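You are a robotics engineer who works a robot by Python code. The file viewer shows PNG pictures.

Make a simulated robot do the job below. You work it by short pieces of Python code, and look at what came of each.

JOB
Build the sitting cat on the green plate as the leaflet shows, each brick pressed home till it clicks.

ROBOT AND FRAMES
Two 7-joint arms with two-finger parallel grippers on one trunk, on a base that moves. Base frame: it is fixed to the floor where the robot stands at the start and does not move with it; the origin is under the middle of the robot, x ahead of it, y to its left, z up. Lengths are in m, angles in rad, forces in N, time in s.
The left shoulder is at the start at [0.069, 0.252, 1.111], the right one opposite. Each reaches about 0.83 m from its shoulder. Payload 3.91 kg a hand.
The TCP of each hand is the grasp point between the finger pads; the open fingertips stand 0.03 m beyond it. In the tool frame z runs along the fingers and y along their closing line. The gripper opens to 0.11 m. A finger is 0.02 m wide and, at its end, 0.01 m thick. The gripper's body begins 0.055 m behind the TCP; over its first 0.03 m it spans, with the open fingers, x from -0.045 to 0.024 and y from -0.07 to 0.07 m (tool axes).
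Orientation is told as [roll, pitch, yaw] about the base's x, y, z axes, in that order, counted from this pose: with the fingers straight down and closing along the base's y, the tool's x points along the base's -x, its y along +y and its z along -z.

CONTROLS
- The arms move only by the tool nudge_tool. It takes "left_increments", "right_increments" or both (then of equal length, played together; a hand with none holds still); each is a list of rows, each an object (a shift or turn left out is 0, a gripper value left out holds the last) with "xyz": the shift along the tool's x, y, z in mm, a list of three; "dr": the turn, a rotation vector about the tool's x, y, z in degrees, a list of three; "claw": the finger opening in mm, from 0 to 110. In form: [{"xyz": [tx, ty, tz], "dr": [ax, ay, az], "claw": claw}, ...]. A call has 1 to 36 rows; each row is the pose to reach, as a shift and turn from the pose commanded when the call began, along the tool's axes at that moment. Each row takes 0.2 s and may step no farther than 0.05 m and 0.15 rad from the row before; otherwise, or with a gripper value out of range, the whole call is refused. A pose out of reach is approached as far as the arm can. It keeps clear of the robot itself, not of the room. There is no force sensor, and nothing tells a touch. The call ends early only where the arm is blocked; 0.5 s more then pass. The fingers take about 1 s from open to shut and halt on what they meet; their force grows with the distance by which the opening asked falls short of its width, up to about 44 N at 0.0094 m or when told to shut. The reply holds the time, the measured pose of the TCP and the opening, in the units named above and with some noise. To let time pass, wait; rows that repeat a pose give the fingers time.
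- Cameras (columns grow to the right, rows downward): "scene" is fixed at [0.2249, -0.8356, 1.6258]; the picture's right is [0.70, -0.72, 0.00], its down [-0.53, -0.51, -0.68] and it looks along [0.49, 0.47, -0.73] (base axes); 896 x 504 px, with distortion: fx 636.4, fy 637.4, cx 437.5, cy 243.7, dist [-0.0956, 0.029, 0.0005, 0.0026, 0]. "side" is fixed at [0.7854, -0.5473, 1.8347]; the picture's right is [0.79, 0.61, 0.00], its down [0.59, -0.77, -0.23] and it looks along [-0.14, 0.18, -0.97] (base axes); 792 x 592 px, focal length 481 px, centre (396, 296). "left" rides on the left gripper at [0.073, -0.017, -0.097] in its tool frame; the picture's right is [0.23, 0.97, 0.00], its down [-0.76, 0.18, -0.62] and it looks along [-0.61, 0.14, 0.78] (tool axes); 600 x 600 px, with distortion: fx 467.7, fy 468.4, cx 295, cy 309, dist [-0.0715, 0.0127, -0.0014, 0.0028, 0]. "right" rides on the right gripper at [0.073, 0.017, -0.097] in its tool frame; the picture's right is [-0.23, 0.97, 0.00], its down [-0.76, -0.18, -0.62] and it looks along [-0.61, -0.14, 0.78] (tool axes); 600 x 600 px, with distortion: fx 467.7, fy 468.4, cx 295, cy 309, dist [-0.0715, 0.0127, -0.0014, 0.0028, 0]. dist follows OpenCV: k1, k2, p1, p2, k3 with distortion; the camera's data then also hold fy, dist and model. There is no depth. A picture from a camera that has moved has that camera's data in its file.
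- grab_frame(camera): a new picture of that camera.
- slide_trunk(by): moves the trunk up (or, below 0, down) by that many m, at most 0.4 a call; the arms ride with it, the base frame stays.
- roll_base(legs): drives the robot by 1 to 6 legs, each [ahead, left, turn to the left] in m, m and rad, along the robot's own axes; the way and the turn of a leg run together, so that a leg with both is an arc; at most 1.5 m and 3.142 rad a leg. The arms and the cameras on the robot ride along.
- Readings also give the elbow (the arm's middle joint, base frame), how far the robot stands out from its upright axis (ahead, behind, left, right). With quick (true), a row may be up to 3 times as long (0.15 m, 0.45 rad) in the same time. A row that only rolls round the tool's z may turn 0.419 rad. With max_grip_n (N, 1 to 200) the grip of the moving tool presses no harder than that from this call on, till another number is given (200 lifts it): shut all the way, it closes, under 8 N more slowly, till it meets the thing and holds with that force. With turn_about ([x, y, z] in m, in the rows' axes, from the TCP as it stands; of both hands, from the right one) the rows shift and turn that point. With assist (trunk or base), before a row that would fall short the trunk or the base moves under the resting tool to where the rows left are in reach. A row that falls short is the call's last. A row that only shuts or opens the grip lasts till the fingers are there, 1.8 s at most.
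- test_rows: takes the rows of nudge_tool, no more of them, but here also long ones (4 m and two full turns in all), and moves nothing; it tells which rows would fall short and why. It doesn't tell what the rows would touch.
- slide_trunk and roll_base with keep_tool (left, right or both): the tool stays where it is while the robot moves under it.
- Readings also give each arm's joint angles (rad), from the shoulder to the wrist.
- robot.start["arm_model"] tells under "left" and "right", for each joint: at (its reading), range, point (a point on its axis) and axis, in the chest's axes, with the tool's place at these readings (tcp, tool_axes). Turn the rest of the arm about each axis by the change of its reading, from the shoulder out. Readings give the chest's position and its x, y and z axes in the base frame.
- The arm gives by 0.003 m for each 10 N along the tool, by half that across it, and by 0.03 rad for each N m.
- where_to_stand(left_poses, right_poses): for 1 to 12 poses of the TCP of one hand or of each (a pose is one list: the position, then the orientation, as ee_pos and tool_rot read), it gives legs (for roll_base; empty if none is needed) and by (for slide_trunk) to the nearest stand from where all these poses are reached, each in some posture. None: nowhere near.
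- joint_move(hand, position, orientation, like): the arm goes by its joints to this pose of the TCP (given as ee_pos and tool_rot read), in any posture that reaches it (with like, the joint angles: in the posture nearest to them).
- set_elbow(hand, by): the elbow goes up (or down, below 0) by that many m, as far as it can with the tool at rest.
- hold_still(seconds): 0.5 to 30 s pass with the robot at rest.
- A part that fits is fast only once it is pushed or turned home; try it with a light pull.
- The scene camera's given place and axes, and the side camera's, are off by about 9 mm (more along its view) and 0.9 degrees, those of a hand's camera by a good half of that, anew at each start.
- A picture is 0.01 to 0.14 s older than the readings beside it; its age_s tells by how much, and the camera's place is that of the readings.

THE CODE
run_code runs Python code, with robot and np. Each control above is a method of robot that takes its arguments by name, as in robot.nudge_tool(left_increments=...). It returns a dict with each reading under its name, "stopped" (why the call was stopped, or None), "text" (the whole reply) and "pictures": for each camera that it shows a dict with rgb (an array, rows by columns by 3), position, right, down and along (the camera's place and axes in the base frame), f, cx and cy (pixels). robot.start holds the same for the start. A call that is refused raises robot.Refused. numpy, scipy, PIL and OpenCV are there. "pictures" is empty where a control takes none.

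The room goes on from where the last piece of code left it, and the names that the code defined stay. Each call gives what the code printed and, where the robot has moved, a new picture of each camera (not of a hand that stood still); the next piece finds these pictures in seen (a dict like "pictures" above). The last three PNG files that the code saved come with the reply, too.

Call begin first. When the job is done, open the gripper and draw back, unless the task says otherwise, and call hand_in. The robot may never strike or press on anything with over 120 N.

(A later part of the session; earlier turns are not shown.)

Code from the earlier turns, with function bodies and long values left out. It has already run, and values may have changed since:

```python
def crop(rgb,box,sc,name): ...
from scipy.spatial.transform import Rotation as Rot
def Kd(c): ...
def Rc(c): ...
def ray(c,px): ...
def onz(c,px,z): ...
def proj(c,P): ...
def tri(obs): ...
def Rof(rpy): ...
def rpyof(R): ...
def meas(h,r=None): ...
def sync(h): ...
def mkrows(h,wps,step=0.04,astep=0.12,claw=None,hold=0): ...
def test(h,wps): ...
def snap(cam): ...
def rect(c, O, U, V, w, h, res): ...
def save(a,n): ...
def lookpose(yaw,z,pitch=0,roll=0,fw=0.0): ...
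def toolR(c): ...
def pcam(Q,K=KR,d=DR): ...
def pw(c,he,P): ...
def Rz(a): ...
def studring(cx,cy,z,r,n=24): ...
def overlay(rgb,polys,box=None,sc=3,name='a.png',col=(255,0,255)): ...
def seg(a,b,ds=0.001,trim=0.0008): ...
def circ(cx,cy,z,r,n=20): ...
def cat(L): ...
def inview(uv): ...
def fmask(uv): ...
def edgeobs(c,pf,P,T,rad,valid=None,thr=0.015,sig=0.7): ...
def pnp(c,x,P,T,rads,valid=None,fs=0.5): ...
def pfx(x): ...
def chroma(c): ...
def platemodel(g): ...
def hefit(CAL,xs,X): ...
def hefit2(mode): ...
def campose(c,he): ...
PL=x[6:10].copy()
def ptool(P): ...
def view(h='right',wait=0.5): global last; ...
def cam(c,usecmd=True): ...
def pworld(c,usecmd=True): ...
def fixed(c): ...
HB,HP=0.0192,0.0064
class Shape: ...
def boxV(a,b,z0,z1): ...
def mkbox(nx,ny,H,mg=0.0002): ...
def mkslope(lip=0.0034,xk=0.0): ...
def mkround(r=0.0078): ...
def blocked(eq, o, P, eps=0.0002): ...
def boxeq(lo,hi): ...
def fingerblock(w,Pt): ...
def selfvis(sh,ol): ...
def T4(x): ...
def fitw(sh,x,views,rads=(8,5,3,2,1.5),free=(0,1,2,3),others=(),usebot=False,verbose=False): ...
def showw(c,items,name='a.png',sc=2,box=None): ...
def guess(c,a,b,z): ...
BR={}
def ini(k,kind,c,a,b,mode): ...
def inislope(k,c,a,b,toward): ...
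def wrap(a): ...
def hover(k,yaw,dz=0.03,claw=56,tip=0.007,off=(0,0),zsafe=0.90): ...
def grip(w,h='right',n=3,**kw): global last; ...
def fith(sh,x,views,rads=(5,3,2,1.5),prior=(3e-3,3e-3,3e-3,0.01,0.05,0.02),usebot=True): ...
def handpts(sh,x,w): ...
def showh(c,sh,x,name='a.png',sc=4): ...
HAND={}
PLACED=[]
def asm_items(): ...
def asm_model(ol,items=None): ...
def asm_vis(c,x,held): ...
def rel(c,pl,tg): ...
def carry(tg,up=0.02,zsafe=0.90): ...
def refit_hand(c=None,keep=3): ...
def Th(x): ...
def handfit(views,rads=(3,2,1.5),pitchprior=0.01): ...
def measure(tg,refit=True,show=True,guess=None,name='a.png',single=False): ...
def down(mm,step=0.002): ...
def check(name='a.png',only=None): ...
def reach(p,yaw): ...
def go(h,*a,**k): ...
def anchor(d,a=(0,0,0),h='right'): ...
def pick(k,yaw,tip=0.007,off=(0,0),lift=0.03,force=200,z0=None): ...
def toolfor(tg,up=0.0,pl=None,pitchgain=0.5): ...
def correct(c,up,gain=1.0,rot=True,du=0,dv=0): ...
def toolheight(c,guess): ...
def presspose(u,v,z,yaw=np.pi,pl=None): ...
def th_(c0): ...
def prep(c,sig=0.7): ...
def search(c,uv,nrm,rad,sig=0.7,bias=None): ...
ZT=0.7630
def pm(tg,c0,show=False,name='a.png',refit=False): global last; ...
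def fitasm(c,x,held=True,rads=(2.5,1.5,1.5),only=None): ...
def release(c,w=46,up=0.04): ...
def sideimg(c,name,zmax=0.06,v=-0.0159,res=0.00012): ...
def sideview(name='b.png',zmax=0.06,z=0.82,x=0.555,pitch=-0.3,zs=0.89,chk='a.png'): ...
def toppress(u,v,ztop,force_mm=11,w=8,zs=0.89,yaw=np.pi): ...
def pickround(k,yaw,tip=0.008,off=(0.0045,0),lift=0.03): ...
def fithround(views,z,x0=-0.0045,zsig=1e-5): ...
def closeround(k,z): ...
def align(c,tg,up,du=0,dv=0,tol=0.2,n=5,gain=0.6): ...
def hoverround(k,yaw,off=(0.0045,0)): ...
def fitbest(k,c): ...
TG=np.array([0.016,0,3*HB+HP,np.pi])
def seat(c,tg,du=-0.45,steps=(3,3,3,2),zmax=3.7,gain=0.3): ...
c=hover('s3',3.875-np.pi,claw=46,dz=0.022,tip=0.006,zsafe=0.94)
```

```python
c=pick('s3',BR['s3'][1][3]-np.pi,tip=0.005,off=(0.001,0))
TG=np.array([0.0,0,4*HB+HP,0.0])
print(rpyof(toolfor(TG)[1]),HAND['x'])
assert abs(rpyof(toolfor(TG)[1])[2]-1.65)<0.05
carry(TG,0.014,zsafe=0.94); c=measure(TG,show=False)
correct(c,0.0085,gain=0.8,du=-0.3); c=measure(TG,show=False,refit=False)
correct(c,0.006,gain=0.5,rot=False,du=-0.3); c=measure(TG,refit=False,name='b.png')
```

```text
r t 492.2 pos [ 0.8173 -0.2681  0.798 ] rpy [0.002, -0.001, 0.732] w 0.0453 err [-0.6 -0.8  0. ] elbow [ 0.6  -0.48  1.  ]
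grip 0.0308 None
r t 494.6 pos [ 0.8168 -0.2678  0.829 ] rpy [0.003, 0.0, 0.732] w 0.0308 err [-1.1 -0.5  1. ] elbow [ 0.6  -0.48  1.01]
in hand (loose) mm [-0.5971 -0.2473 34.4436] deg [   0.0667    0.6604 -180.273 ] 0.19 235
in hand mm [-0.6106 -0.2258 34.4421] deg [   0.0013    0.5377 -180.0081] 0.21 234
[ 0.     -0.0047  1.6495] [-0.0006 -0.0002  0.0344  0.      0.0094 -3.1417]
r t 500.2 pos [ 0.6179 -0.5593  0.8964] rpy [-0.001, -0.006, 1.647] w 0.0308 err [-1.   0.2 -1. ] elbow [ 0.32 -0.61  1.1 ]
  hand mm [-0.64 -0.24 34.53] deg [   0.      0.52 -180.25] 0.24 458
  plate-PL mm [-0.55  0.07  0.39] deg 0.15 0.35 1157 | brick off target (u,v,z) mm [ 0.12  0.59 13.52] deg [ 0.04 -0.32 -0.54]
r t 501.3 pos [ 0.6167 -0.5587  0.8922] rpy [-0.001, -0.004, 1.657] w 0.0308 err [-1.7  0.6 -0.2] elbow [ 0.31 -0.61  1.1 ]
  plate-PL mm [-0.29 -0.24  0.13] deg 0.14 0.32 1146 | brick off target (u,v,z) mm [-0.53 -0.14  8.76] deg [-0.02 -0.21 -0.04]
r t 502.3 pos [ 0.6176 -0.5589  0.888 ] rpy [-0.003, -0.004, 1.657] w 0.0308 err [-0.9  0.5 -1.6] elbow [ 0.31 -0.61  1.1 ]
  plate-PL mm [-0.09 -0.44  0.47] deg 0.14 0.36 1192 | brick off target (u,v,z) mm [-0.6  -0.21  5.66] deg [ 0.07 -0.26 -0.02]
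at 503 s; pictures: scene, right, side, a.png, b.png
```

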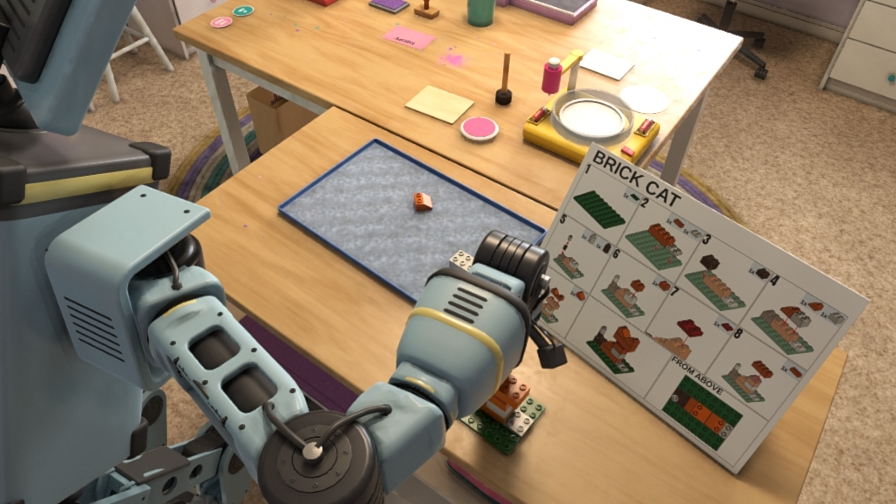

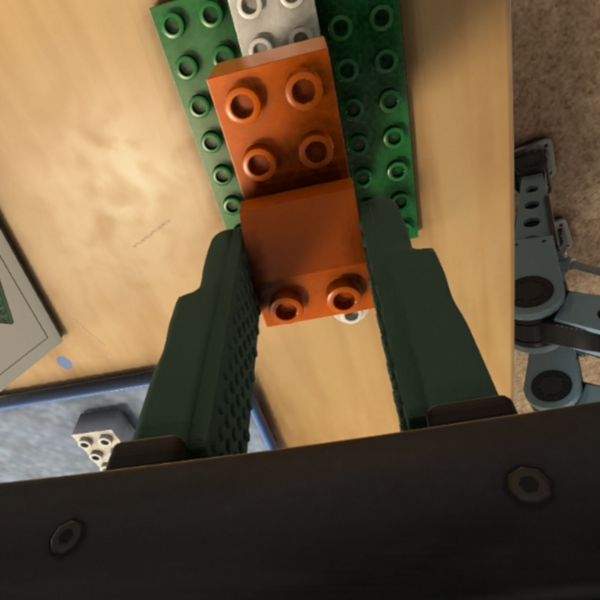

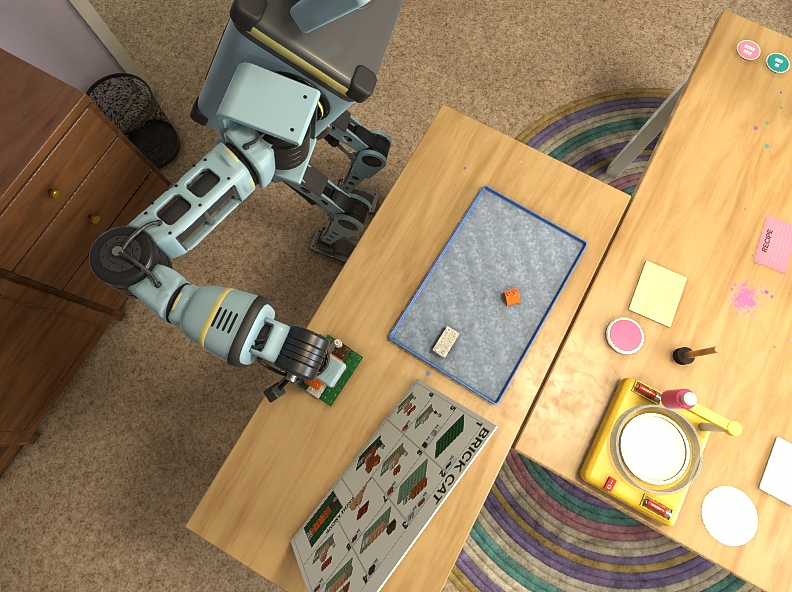

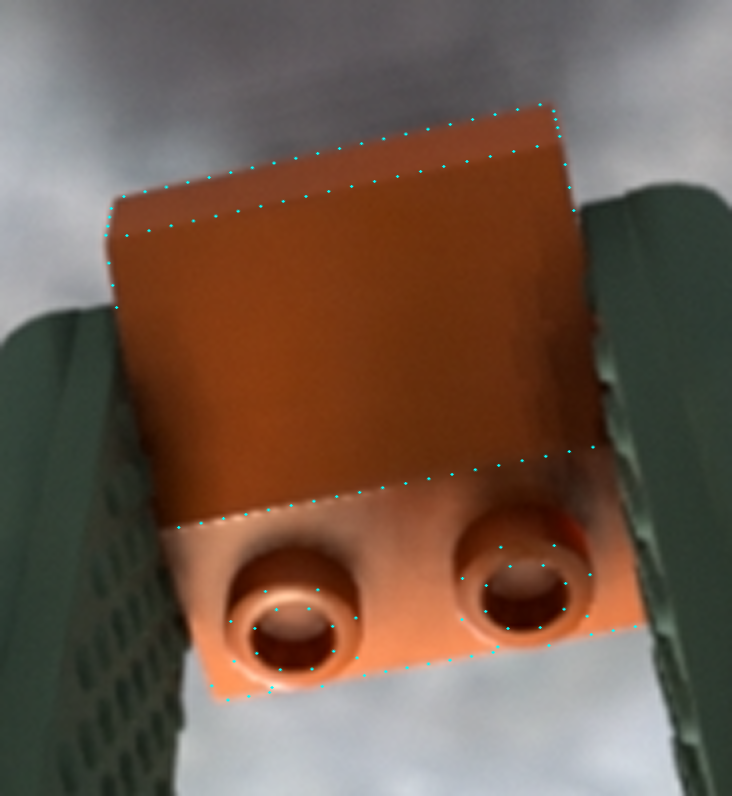

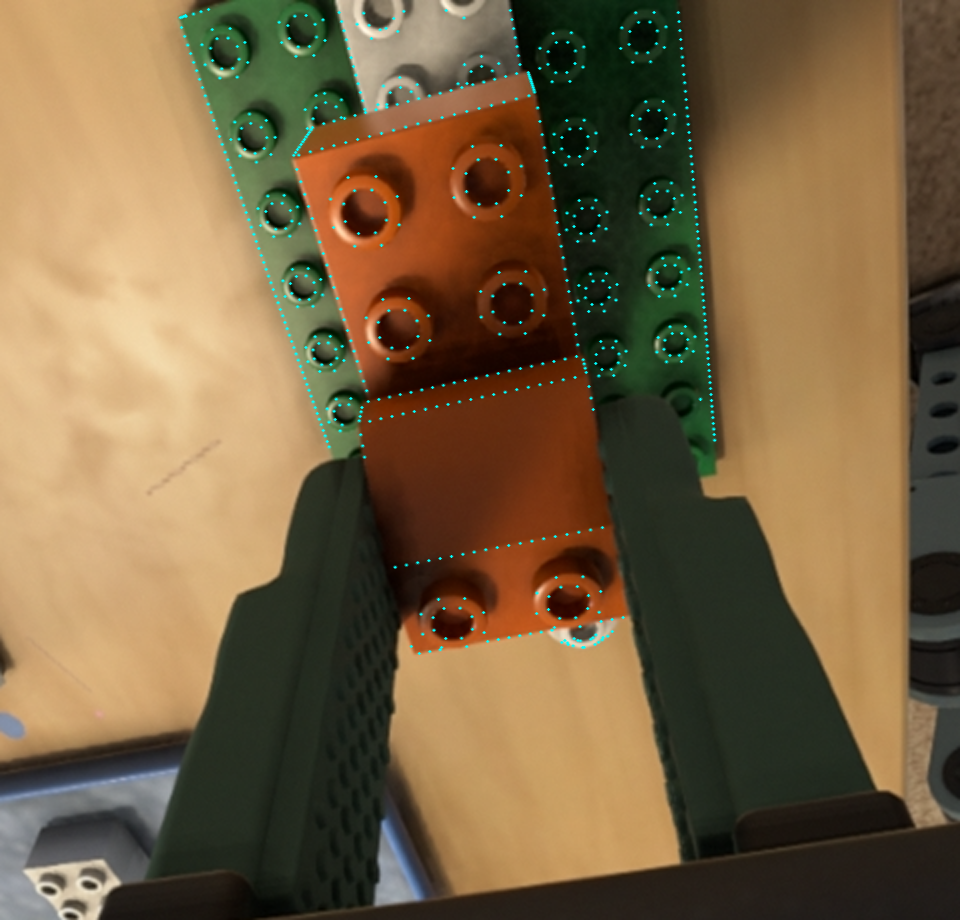

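```python
c=seat(c,TG,du=-0.3,steps=(2.5,2.5,2,1.5),gain=0.4)
```

```text
r t 503.3 pos [ 0.6179 -0.5588  0.8862] rpy [-0.003, -0.004, 1.657] w 0.0308 err [-0.7  0.7  0.1] elbow [ 0.31 -0.61  1.1 ]
  plate-PL mm [-0.24 -0.61 -0.25] deg 0.24 0.39 1210 | brick off target (u,v,z) mm [-0.62  0.08  2.91] deg [ 0.12 -0.28 -0.06]
r t 504.5 pos [ 0.6181 -0.559   0.8858] rpy [-0.003, -0.004, 1.657] w 0.0308 err [-0.5  0.5  2.2] elbow [ 0.31 -0.62  1.1 ]
  plate-PL mm [-0.32 -0.57 -2.4 ] deg 0.25 0.38 1218 | brick off target (u,v,z) mm [-0.61  0.13  2.56] deg [ 0.1  -0.22 -0.08]
r t 506.2 pos [ 0.6178 -0.5588  0.886 ] rpy [-0.008, -0.003, 1.658] w 0.0308 err [-0.8  0.7  4.9] elbow [ 0.32 -0.62  1.09]
  plate-PL mm [-0.08 -0.61 -4.36] deg 0.09 0.38 1234 | brick off target (u,v,z) mm [-0.64  0.05  2.03] deg [ 0.35 -0.26 -0.05]
r t 507.9 pos [ 0.6178 -0.559   0.8841] rpy [-0.005, -0.004, 1.655] w 0.0308 err [-0.8  0.5  5. ] elbow [ 0.32 -0.61  1.1 ]
  plate-PL mm [-0.16 -1.09 -4.14] deg 0.13 0.32 1142 | brick off target (u,v,z) mm [-1.    0.09 -0.2 ] deg [ 0.22 -0.45 -0.08]
r t 509.4 pos [ 0.6173 -0.5589  0.8832] rpy [-0.003, -0.004, 1.655] w 0.0308 err [-1.3  0.6  5.6] elbow [ 0.32 -0.61  1.1 ]
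  plate-PL mm [-0.27 -0.61 -5.26] deg 0.15 0.33 1252 | brick off target (u,v,z) mm [-0.6   0.14 -0.57] deg [ 0.19 -0.31 -0.11]
at 510 s; pictures: scene, right, side
```

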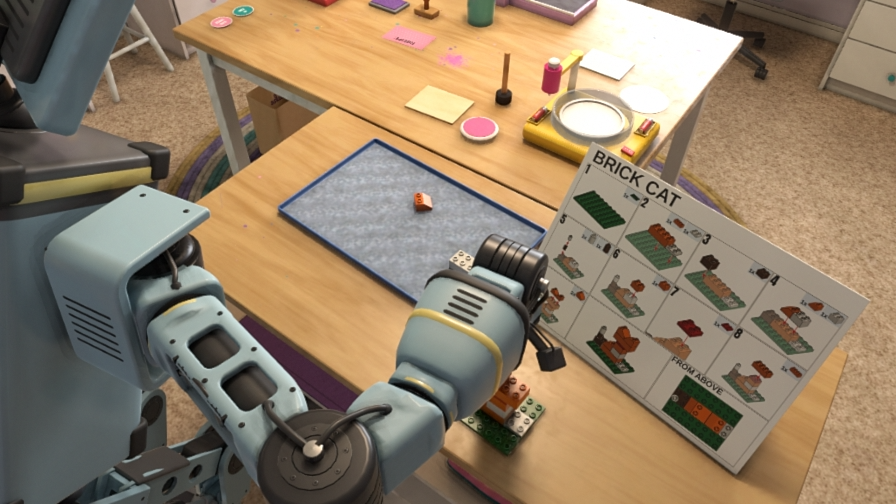

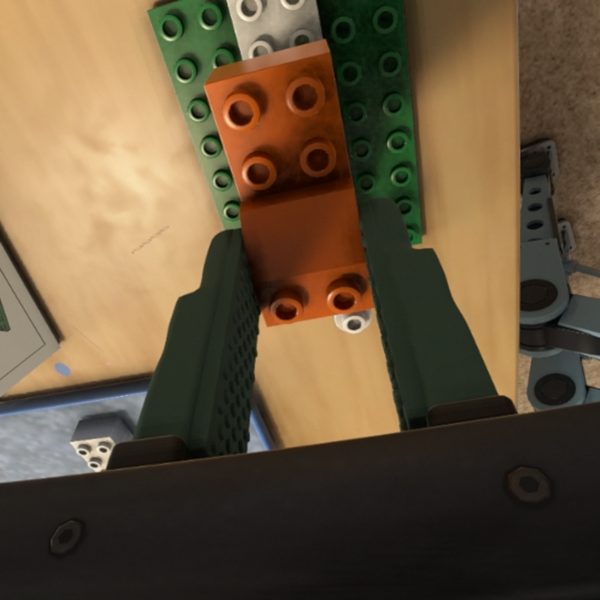

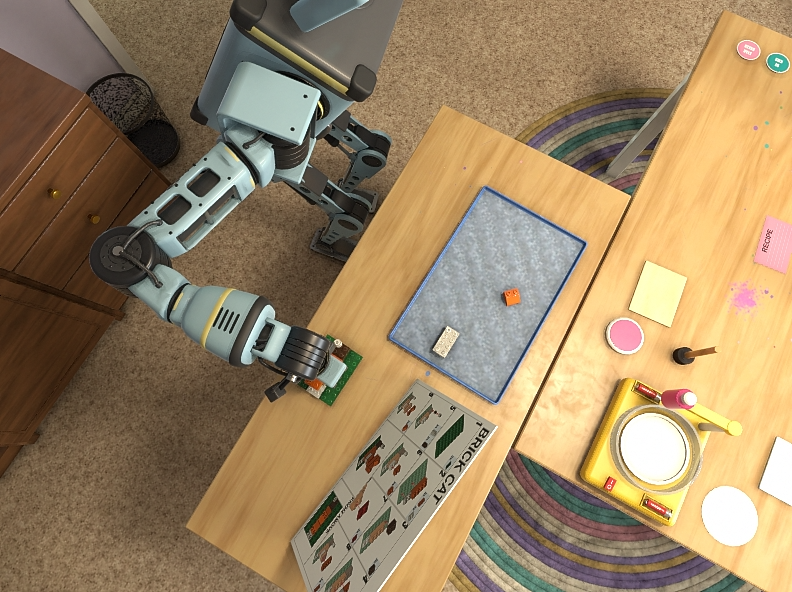

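```python
down(1.5); c=pm(TG,c)
release(c,up=0.035); PLACED.append(('s3','sl',TG.copy()))
c=check('a.png',only=['o24a','s3']); PL[[0,1,3]]=c['pl'][[0,1,3]]
import shutil; shutil.copy('a.png','c.png')
c=hover('s2',-0.6476,claw=46,dz=0.022,tip=0.005,zsafe=0.95); fitbest('s2',c)
```

```text
r t 510.9 pos [ 0.6172 -0.5588  0.8832] rpy [-0.005, -0.002, 1.655] w 0.0308 err [-1.4  0.7  7.1] elbow [ 0.32 -0.61  1.1 ]
  plate-PL mm [-0.26 -0.63 -6.74] deg 0.15 0.33 1256 | brick off target (u,v,z) mm [-0.61  0.14 -0.6 ] deg [ 0.2  -0.33 -0.11]
r t 513.0 pos [ 0.6174 -0.5591  0.8833] rpy [0.0, -0.005, 1.654] w 0.0308 err [-1.2  0.4  0.7] elbow [ 0.31 -0.61  1.1 ]
grip 0.0458 None
r t 515.3 pos [ 0.6166 -0.5601  0.9179] rpy [-0.002, -0.005, 1.654] w 0.0458 err [-2.  -0.6  0.3] elbow [ 0.32 -0.61  1.1 ]
  plate-PL mm [-0.35  0.11 -0.01] deg 0.1 0.23 933
   o24a dz only 1.19 0.43 299 | free [0.   0.04 1.21] 0.28 0.3
   s3 dz only 0.84 0.36 275 | free [-0.72  0.14 -0.43] 0.12 0.21
r t 522.4 pos [ 0.8457 -0.1796  0.8206] rpy [0.001, 0.002, -0.646] w 0.0458 err [-0.5  0.7  0.6] elbow [ 0.64 -0.41  1.  ]
s2 fit [ 0.8469 -0.1805  0.763  -0.6502] 0.23 310 free z [ 0.8468 -0.1804  0.7632 -0.6503] 0.23
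(array([ 0.8469, -0.1805,  0.763 , -0.6504]), 0.22883189564066825, 310) (array([ 0.8468, -0.1804,  0.7632, -0.6503]), 0.23305269836764567, 309)
at 523 s; pictures: scene, right, side, c.png, a.png, b.png
```

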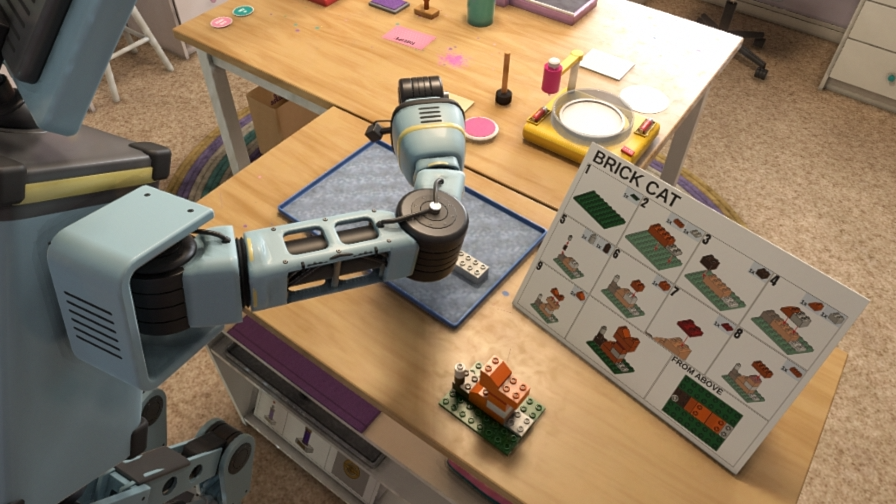

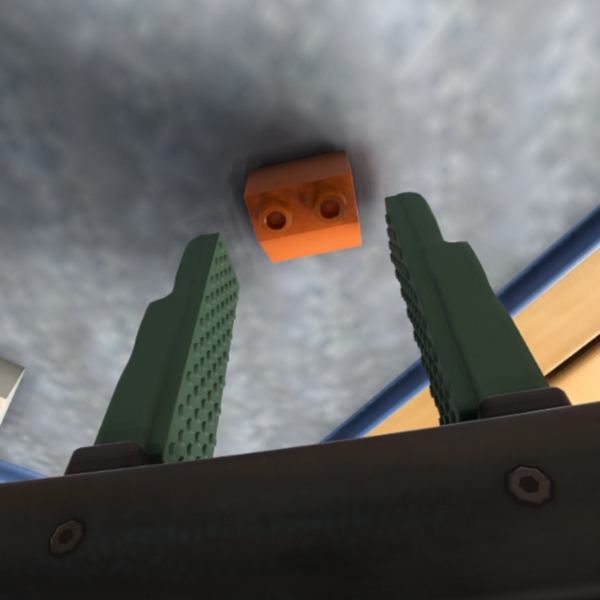

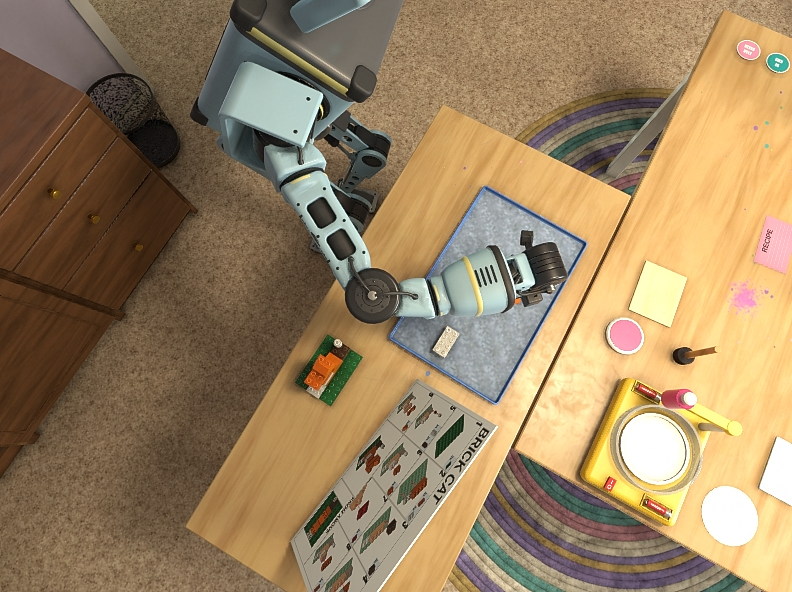

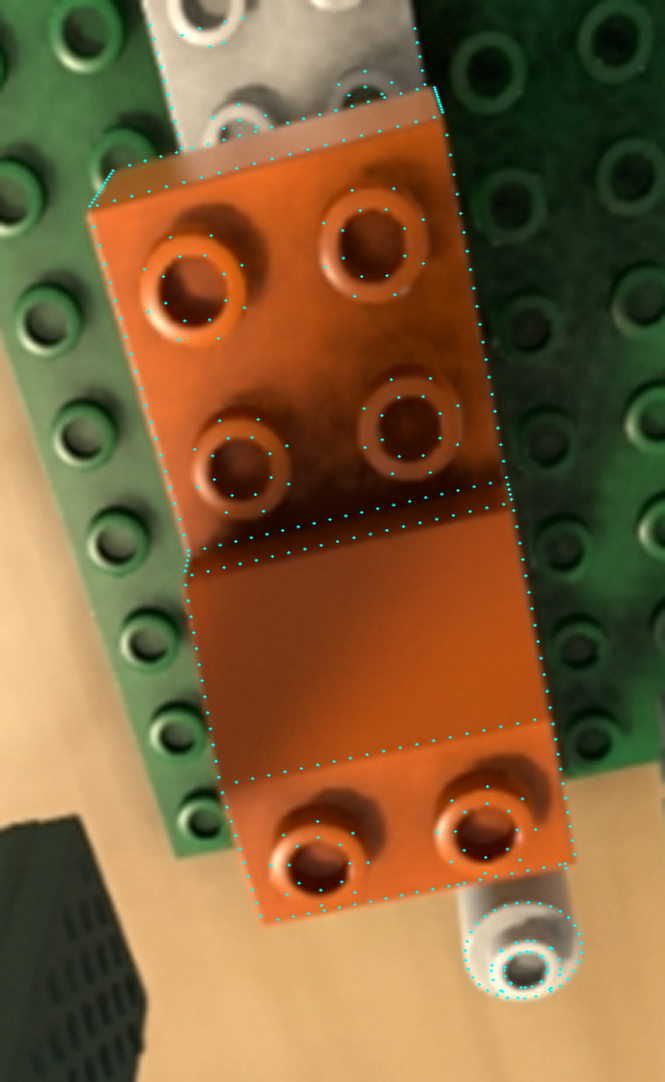

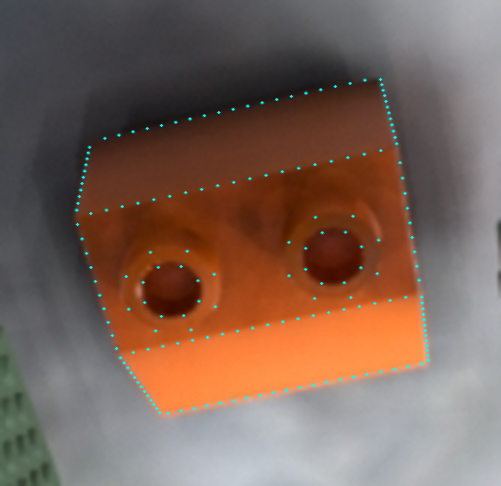

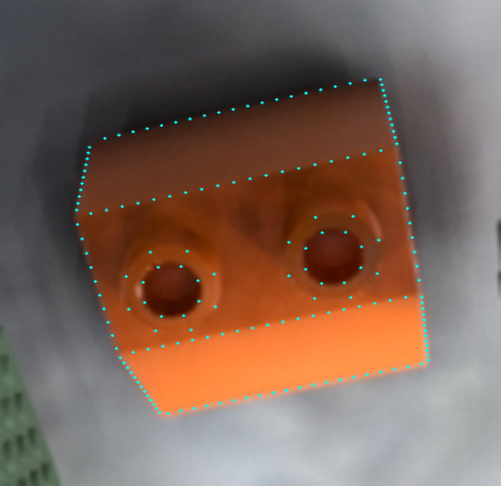

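```python
c=pick('s2',BR['s2'][1][3],tip=0.0055,off=(-0.001,0))
TG=np.array([0.032,0,4*HB+HP,np.pi])
assert abs(rpyof(toolfor(TG)[1])[2]-1.65)<0.05
carry(TG+[0.001,0,0,0],0.016,zsafe=0.95); c=measure(TG,show=False)
correct(c,0.0085,gain=0.8,du=0.5); c=measure(TG,show=False,refit=False)
correct(c,0.0055,gain=0.6,rot=False,du=-0.1); c=measure(TG,refit=False,name='b.png')
```

```text
r t 523.9 pos [ 0.8471 -0.1819  0.7988] rpy [0.002, 0.004, -0.652] w 0.0458 err [-0.6 -0.8  0.3] elbow [ 0.64 -0.41  1.  ]
grip 0.0306 None
r t 526.1 pos [ 0.8469 -0.1808  0.8286] rpy [0.002, 0.002, -0.652] w 0.0306 err [-0.8  0.3  0.1] elbow [ 0.64 -0.4   1.01]
in hand (loose) mm [ 0.2543 -0.184  35.3175] deg [-0.1792 -0.7413  0.1774] 0.22 274
in hand mm [ 0.2295 -0.1851 35.356 ] deg [-0.0015 -0.7572  0.0069] 0.23 274
r t 534.3 pos [ 0.62   -0.5912  0.9   ] rpy [-0.003, 0.009, 1.651] w 0.0306 err [-1.1 -0.1 -0.3] elbow [ 0.31 -0.61  1.09]
  hand mm [ 0.39 -0.08 35.07] deg [-0.   -0.74  0.2 ] 0.22 543
  plate-PL mm [ 0.48 -0.48  0.81] deg 0.14 0.22 1375 | brick off target (u,v,z) mm [ 0.63 -0.59 15.47] deg [0.06 0.38 0.06]
r t 535.4 pos [ 0.6205 -0.5905  0.8933] rpy [-0.003, 0.009, 1.649] w 0.0306 err [-1.1  0.3 -0. ] elbow [ 0.31 -0.61  1.09]
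  plate-PL mm [ 0.85 -0.69  0.82] deg 0.16 0.29 1370 | brick off target (u,v,z) mm [ 0.3  -0.47  8.49] deg [0.05 0.2  0.02]
r t 536.4 pos [ 0.6203 -0.5915  0.8895] rpy [-0.003, 0.009, 1.649] w 0.0306 err [-1.5 -0.9 -0.8] elbow [ 0.31 -0.61  1.09]
  plate-PL mm [ 1.3  -0.35  0.83] deg 0.07 0.28 1363 | brick off target (u,v,z) mm [ 0.34 -0.56  5.49] deg [ 0.15  0.25 -0.02]
at 537 s; pictures: scene, right, side, a.png, b.png
```

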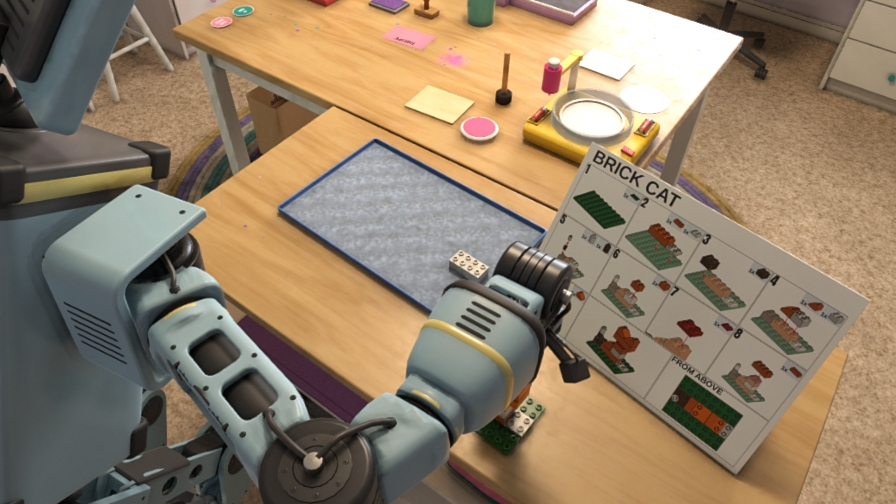

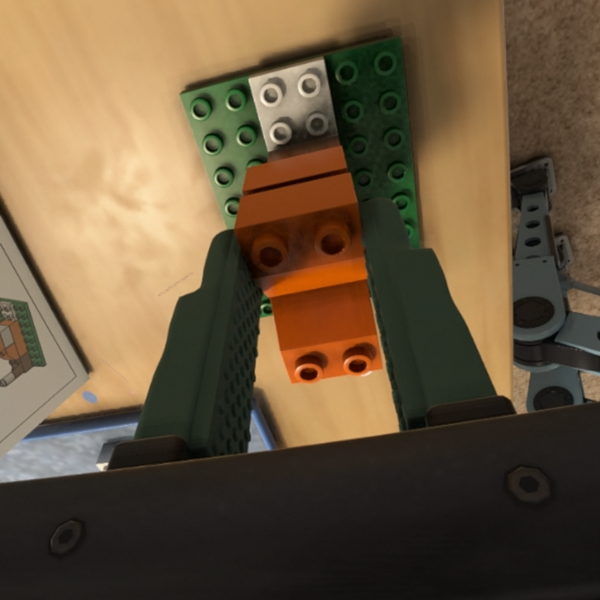

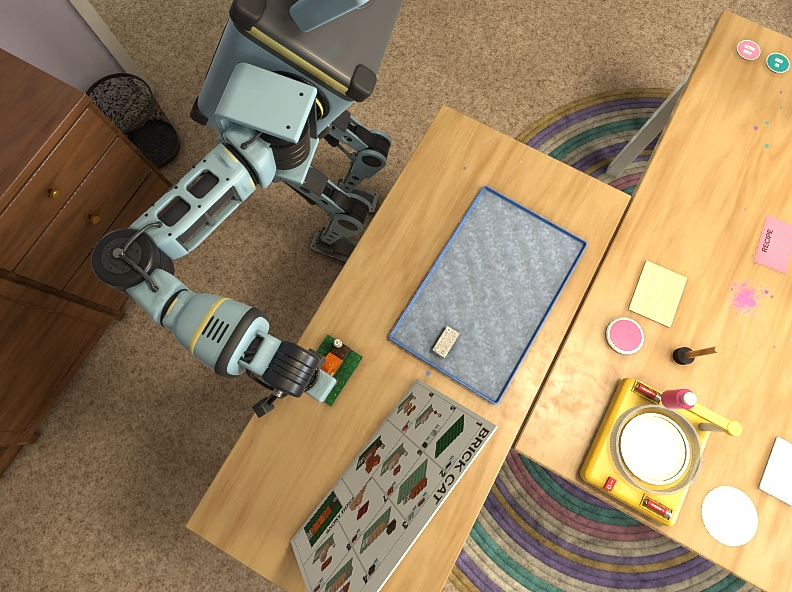

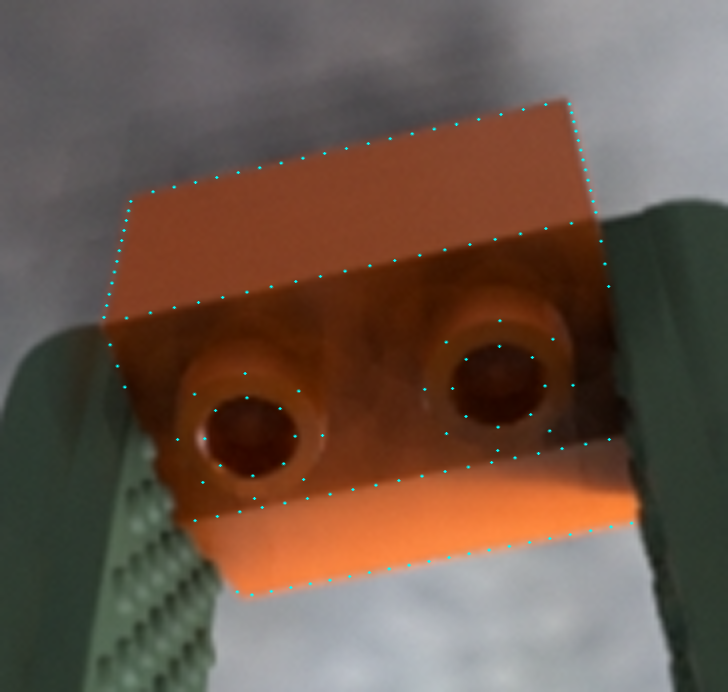

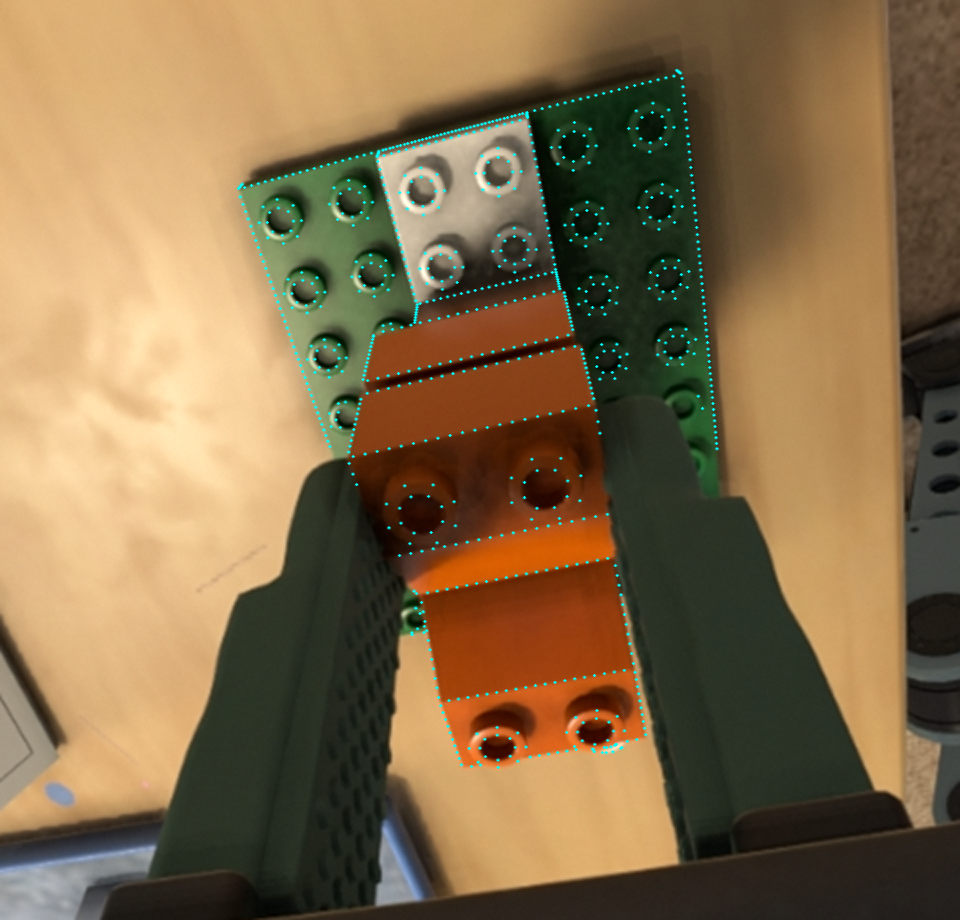

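```python
correct(c,0.0050,gain=0.6,rot=False,du=-0.3,dv=0.05); c=measure(TG,show=False,refit=False)
if abs(c['d'][0]+0.3)>0.4 or abs(c['d'][1])>0.4:
    correct(c,c['d'][2]/1000-0.0002,gain=0.5,rot=False,du=-0.3,dv=0.05); c=measure(TG,show=False,refit=False)
c=seat(c,TG,du=-0.3,steps=(2.5,2.5,2,1.5,1.5),gain=0.3)
```

```text
r t 537.4 pos [ 0.6201 -0.5896  0.8898] rpy [-0.003, 0.009, 1.649] w 0.0306 err [-2.1  0.6 -0. ] elbow [ 0.32 -0.61  1.09]
  plate-PL mm [ 0.74 -0.6   0.32] deg 0.2 0.27 1341 | brick off target (u,v,z) mm [-0.26  0.28  5.51] deg [ 0.09  0.28 -0.02]
r t 538.5 pos [ 0.6202 -0.5905  0.888 ] rpy [-0.005, 0.009, 1.649] w 0.0306 err [-1.9 -0.3  1.5] elbow [ 0.32 -0.61  1.09]
  plate-PL mm [ 0.88 -0.59 -0.84] deg 0.18 0.24 1341 | brick off target (u,v,z) mm [-0.23  0.12  3.35] deg [ 0.16  0.21 -0.01]
r t 539.7 pos [ 0.6202 -0.5905  0.8876] rpy [-0.007, 0.009, 1.648] w 0.0306 err [-1.9 -0.3  3.6] elbow [ 0.31 -0.61  1.09]
  plate-PL mm [ 0.91 -0.59 -3.04] deg 0.18 0.24 1327 | brick off target (u,v,z) mm [-0.2   0.12  3.05] deg [ 0.23  0.16 -0.03]
r t 541.4 pos [ 0.6211 -0.5907  0.8862] rpy [-0.007, 0.009, 1.648] w 0.0306 err [-1.  -0.5  4.7] elbow [ 0.31 -0.61  1.09]
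  plate-PL mm [ 1.03 -0.7  -3.72] deg 0.14 0.26 1284 | brick off target (u,v,z) mm [-0.28  0.08  1.24] deg [ 0.3   0.07 -0.04]
r t 543.1 pos [ 0.6213 -0.5893  0.8851] rpy [-0.007, 0.009, 1.648] w 0.0306 err [-0.8  0.9  5.6] elbow [ 0.31 -0.62  1.09]
  plate-PL mm [ 0.68 -0.59 -4.78] deg 0.04 0.29 1255 | brick off target (u,v,z) mm [-0.2   0.33  0.3 ] deg [ 0.06  0.18 -0.01]
r t 544.6 pos [ 0.6213 -0.5893  0.885 ] rpy [-0.007, 0.009, 1.648] w 0.0306 err [-0.8  0.9  7. ] elbow [ 0.31 -0.62  1.09]
  plate-PL mm [ 0.7  -0.55 -6.25] deg 0.04 0.27 1269 | brick off target (u,v,z) mm [-0.19  0.3   0.27] deg [ 0.06  0.22 -0.02]
r t 546.1 pos [ 0.6213 -0.5893  0.885 ] rpy [-0.007, 0.008, 1.648] w 0.0306 err [-0.8  0.9  8.5] elbow [ 0.31 -0.62  1.09]
  plate-PL mm [ 0.73 -0.52 -7.73] deg 0.03 0.27 1274 | brick off target (u,v,z) mm [-0.19  0.27  0.25] deg [ 0.05  0.26 -0.01]
at 547 s; pictures: scene, right, side
```

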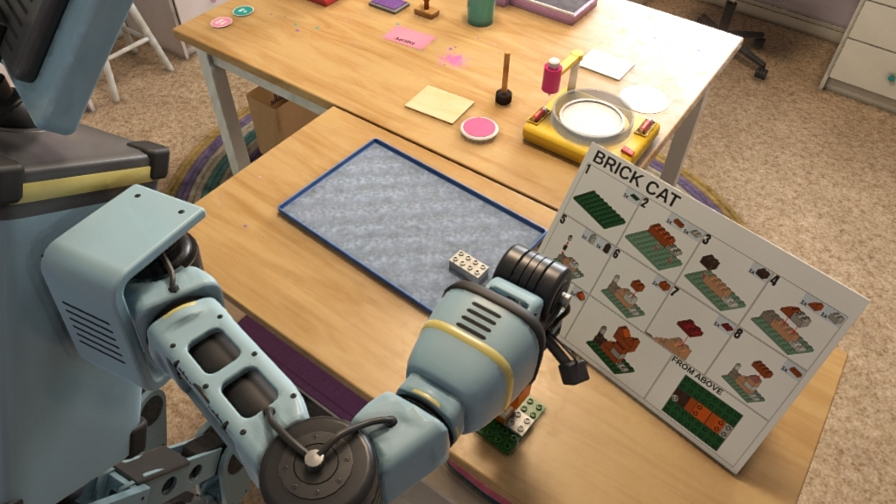

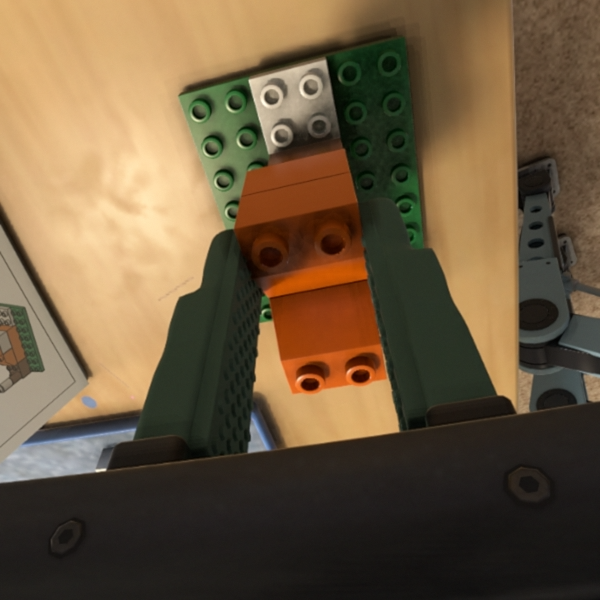

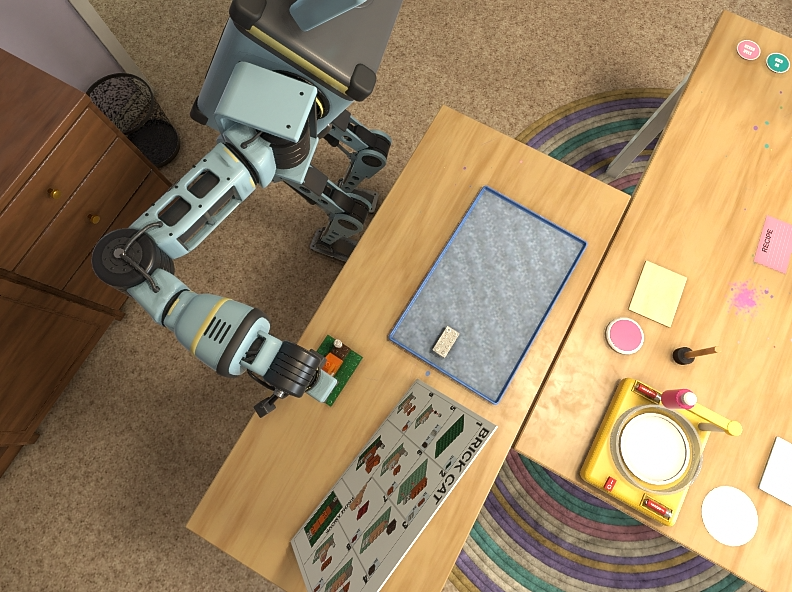

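```python
release(c,up=0.04); PLACED.append(('s2','sl',TG.copy()))
c=check(None,only=['s2','s3']); PL[[0,1,3]]=c['pl'][[0,1,3]]
print(test('right',[((0.535,-0.56,0.94),(0,0,0.2)),((0.535,-0.56,0.845),(0,-0.5,0.2))]))
```

```text
r t 548.2 pos [ 0.6214 -0.5893  0.8851] rpy [-0.005, 0.008, 1.648] w 0.0306 err [-0.7  0.9  1.2] elbow [ 0.31 -0.62  1.09]
grip 0.0464 None
r t 550.6 pos [ 0.6205 -0.5912  0.9243] rpy [-0.005, 0.008, 1.648] w 0.0464 err [-1.6 -1.   0.4] elbow [ 0.31 -0.61  1.09]
  plate-PL mm [ 0.82 -0.31  0.15] deg 0.08 0.2 1035
   s3 dz only 0.18 0.26 256 | free [0.24 0.2  0.51] 0.05 0.18
   s2 dz only 0.75 0.33 304 | free [-0.04  0.22  0.64] -0.22 0.2
every row is in reach
at 551 s; pictures: scene, right, side
```

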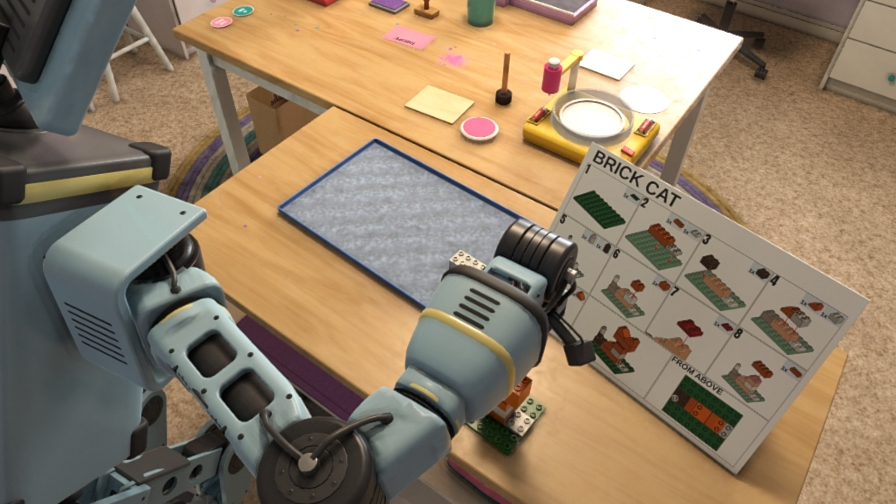

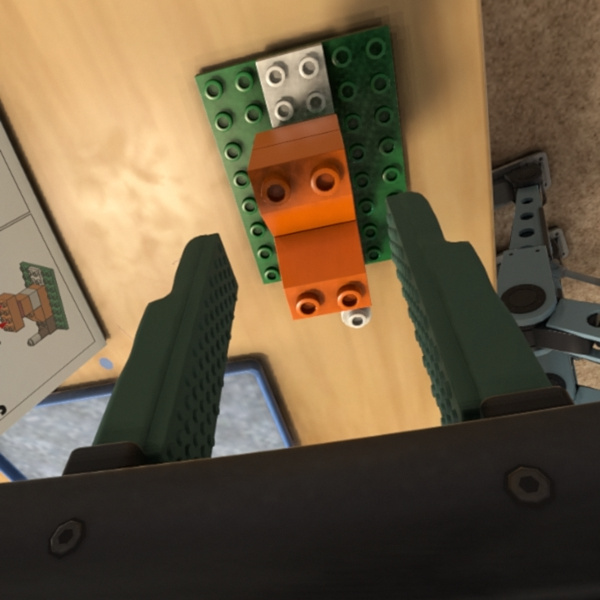

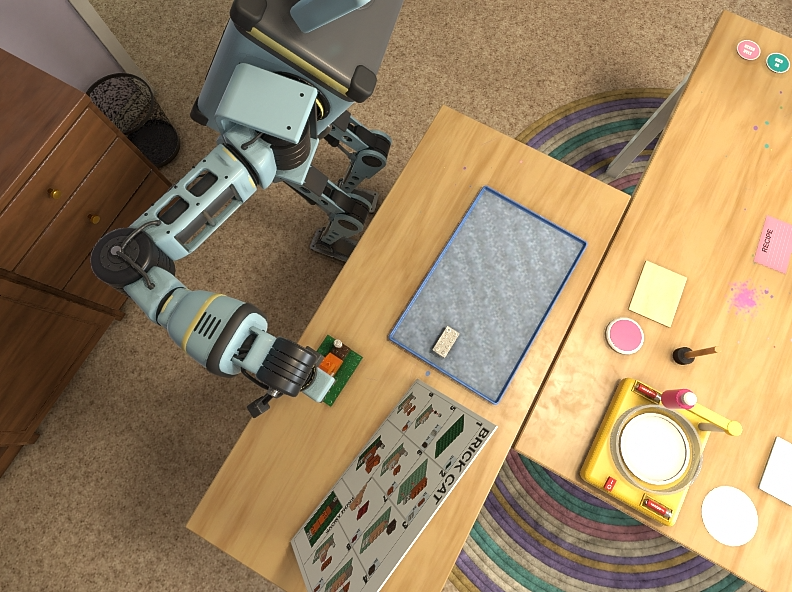

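```python
c=sideview('b.png',zmax=0.125,z=0.845,x=0.535,pitch=-0.5,zs=0.94,chk=None); SIDE1=c
```

```text
r t 556.8 pos [ 0.5342 -0.5611  0.844 ] rpy [-0.001, -0.504, 0.204] w 0.1098 err [-0.8 -1.1 -1. ] elbow [ 0.18 -0.56  1.18]
  plate-PL mm [ 0.88 -0.19  0.71] deg -0.05 0.21 859
   o24b dz only 0.57 0.19 116 | free [ 0.03 -0.5   0.92] -0.47 0.19
   wp dz only 0.07 0.23 222 | free [ 0.07  0.17 -0.05] 0.3 0.23
   br22 dz only 0.13 0.29 173 | free [-0.23  0.74 -0.3 ] 0.59 0.21
   s1 dz only 0.29 0.37 270 | free [-0.19  0.18  0.14] 0.07 0.28
   w22 dz only 0.27 0.35 131 | free [ 0.45  1.43 -0.41] -0.8 0.21
   br1 dz only 0.49 0.17 36 | free [-0.5   1.53 -0.61] 0.0 0.19
   w1 dz only 0.18 0.3 105 | free [-1.4   5.01 -1.58] 0.0 0.29
   o22 dz only 0.32 0.26 115 | free [0.68 1.13 0.05] -2.12 0.18
   red dz only 0.57 0.16 55 | free [0.15 0.43 0.37] -0.16 0.18
   o24a dz only 0.06 0.16 128 | free [ 0.12  0.51 -0.06] -0.05 0.14
   s3 dz only 1.57 0.36 74 | free [ 0.5  -2.86  0.85] -0.34 0.14
   s2 dz only 0.92 0.26 85 | free [0.35 1.78 0.55] 0.13 0.14
at 557 s; pictures: scene, right, side, b.png
```

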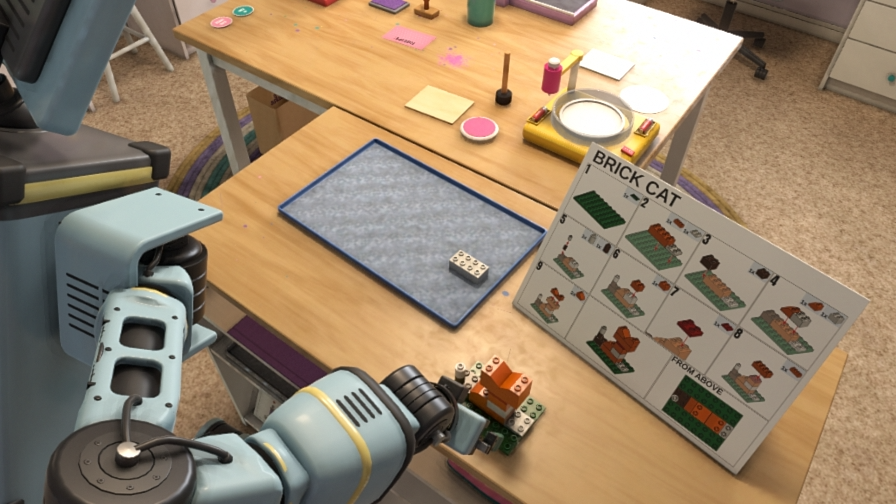

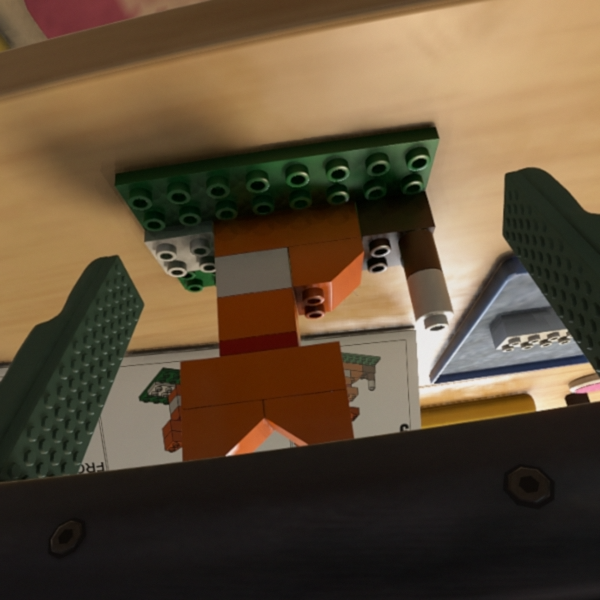

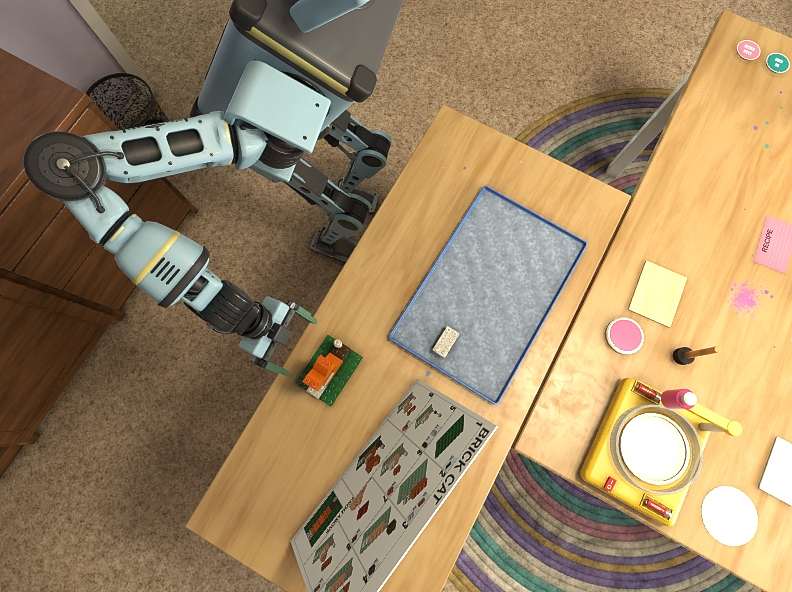

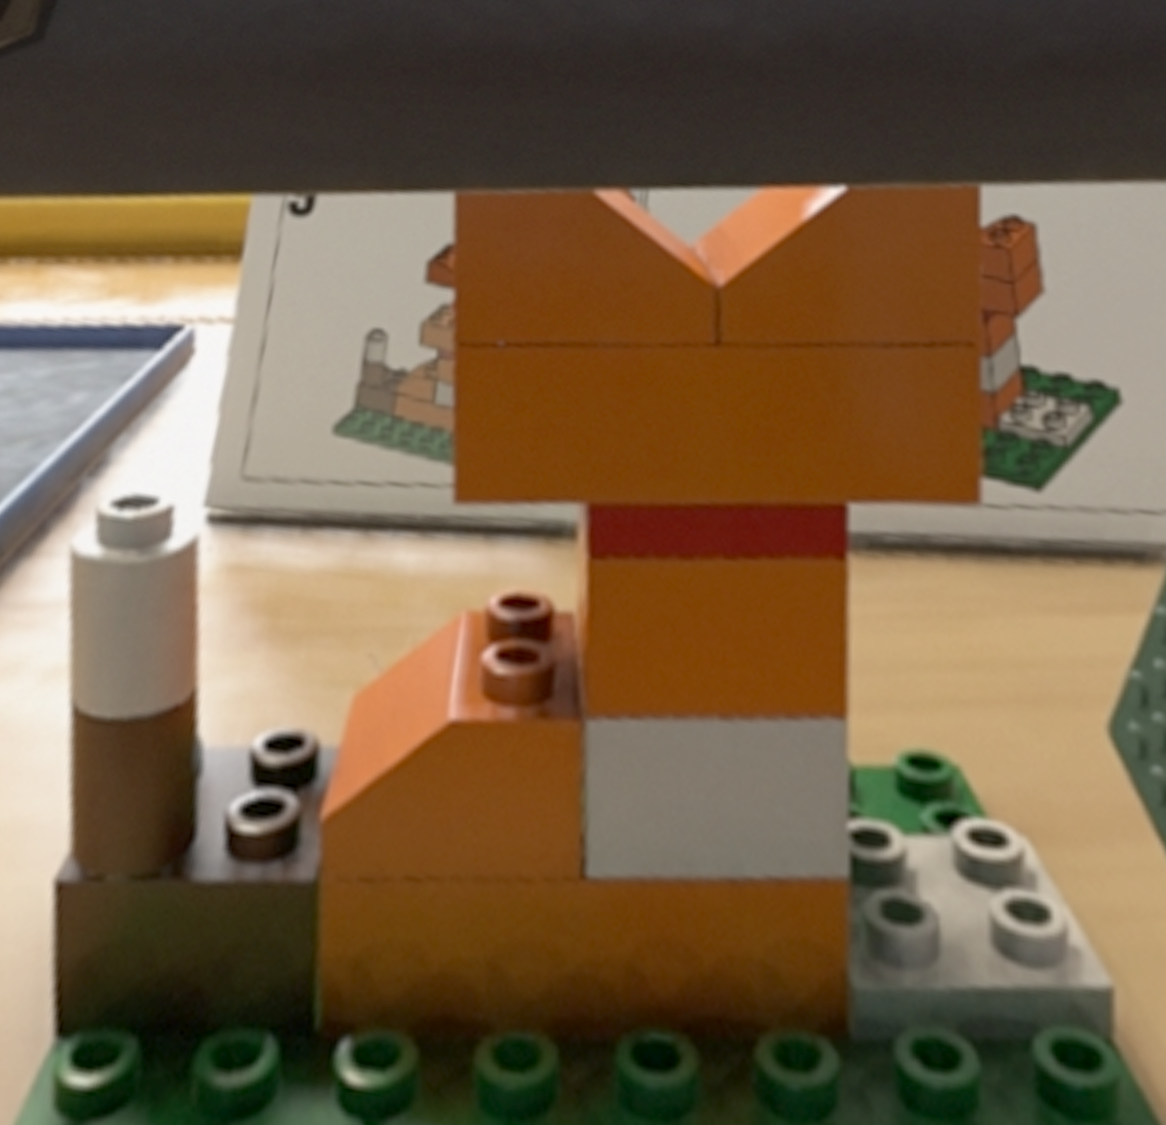

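```python
go('right',(0.52,-0.56,0.94),(0,-0.2,0.2),step=0.02,quiet=True)
ztop=5*HB+HP
p,R=presspose(0.0157,0,ztop+0.0045+0.006,np.pi/2)
go('right',(p[0],p[1],0.94),R,claw=40,hold=2); go('right',p,R,step=0.008)
c=view(); tip=toolheight(c,PL); print(np.degrees(Rot.from_matrix(toolR(c)@R.T).as_rotvec()))
```

```text
r t 558.4 pos [ 0.5316 -0.5621  0.8639] rpy [0.002, -0.436, 0.201] w 0.1098 err [ 11.6  -2.1 -76.1] elbow [ 0.26 -0.53  1.27]
chest axes: [[0.7932, 0.2973, -0.5315], [-0.351, 0.9364, 0.0001], [0.4977, 0.1865, 0.847]]
r t 559.6 pos [ 0.6286 -0.5762  0.8874] rpy [0.027, -0.235, 0.075] w 0.0627 err [  7.8  -1.6 -52.6] elbow [ 0.36 -0.54  1.29]
r t 560.8 pos [ 0.633  -0.576   0.8807] rpy [0.006, -0.249, 0.078] w 0.0624 err [ 12.2  -1.4 -27.9] elbow [ 0.37 -0.54  1.28]
  tip in plate frame mm [ 15.51   9.7  115.7 ] plate-PL [-2.25 -0.25 -1.86] 0.35 687
[  1.405  -14.2451  -0.2027]
at 561 s; pictures: scene, right, left, side
```

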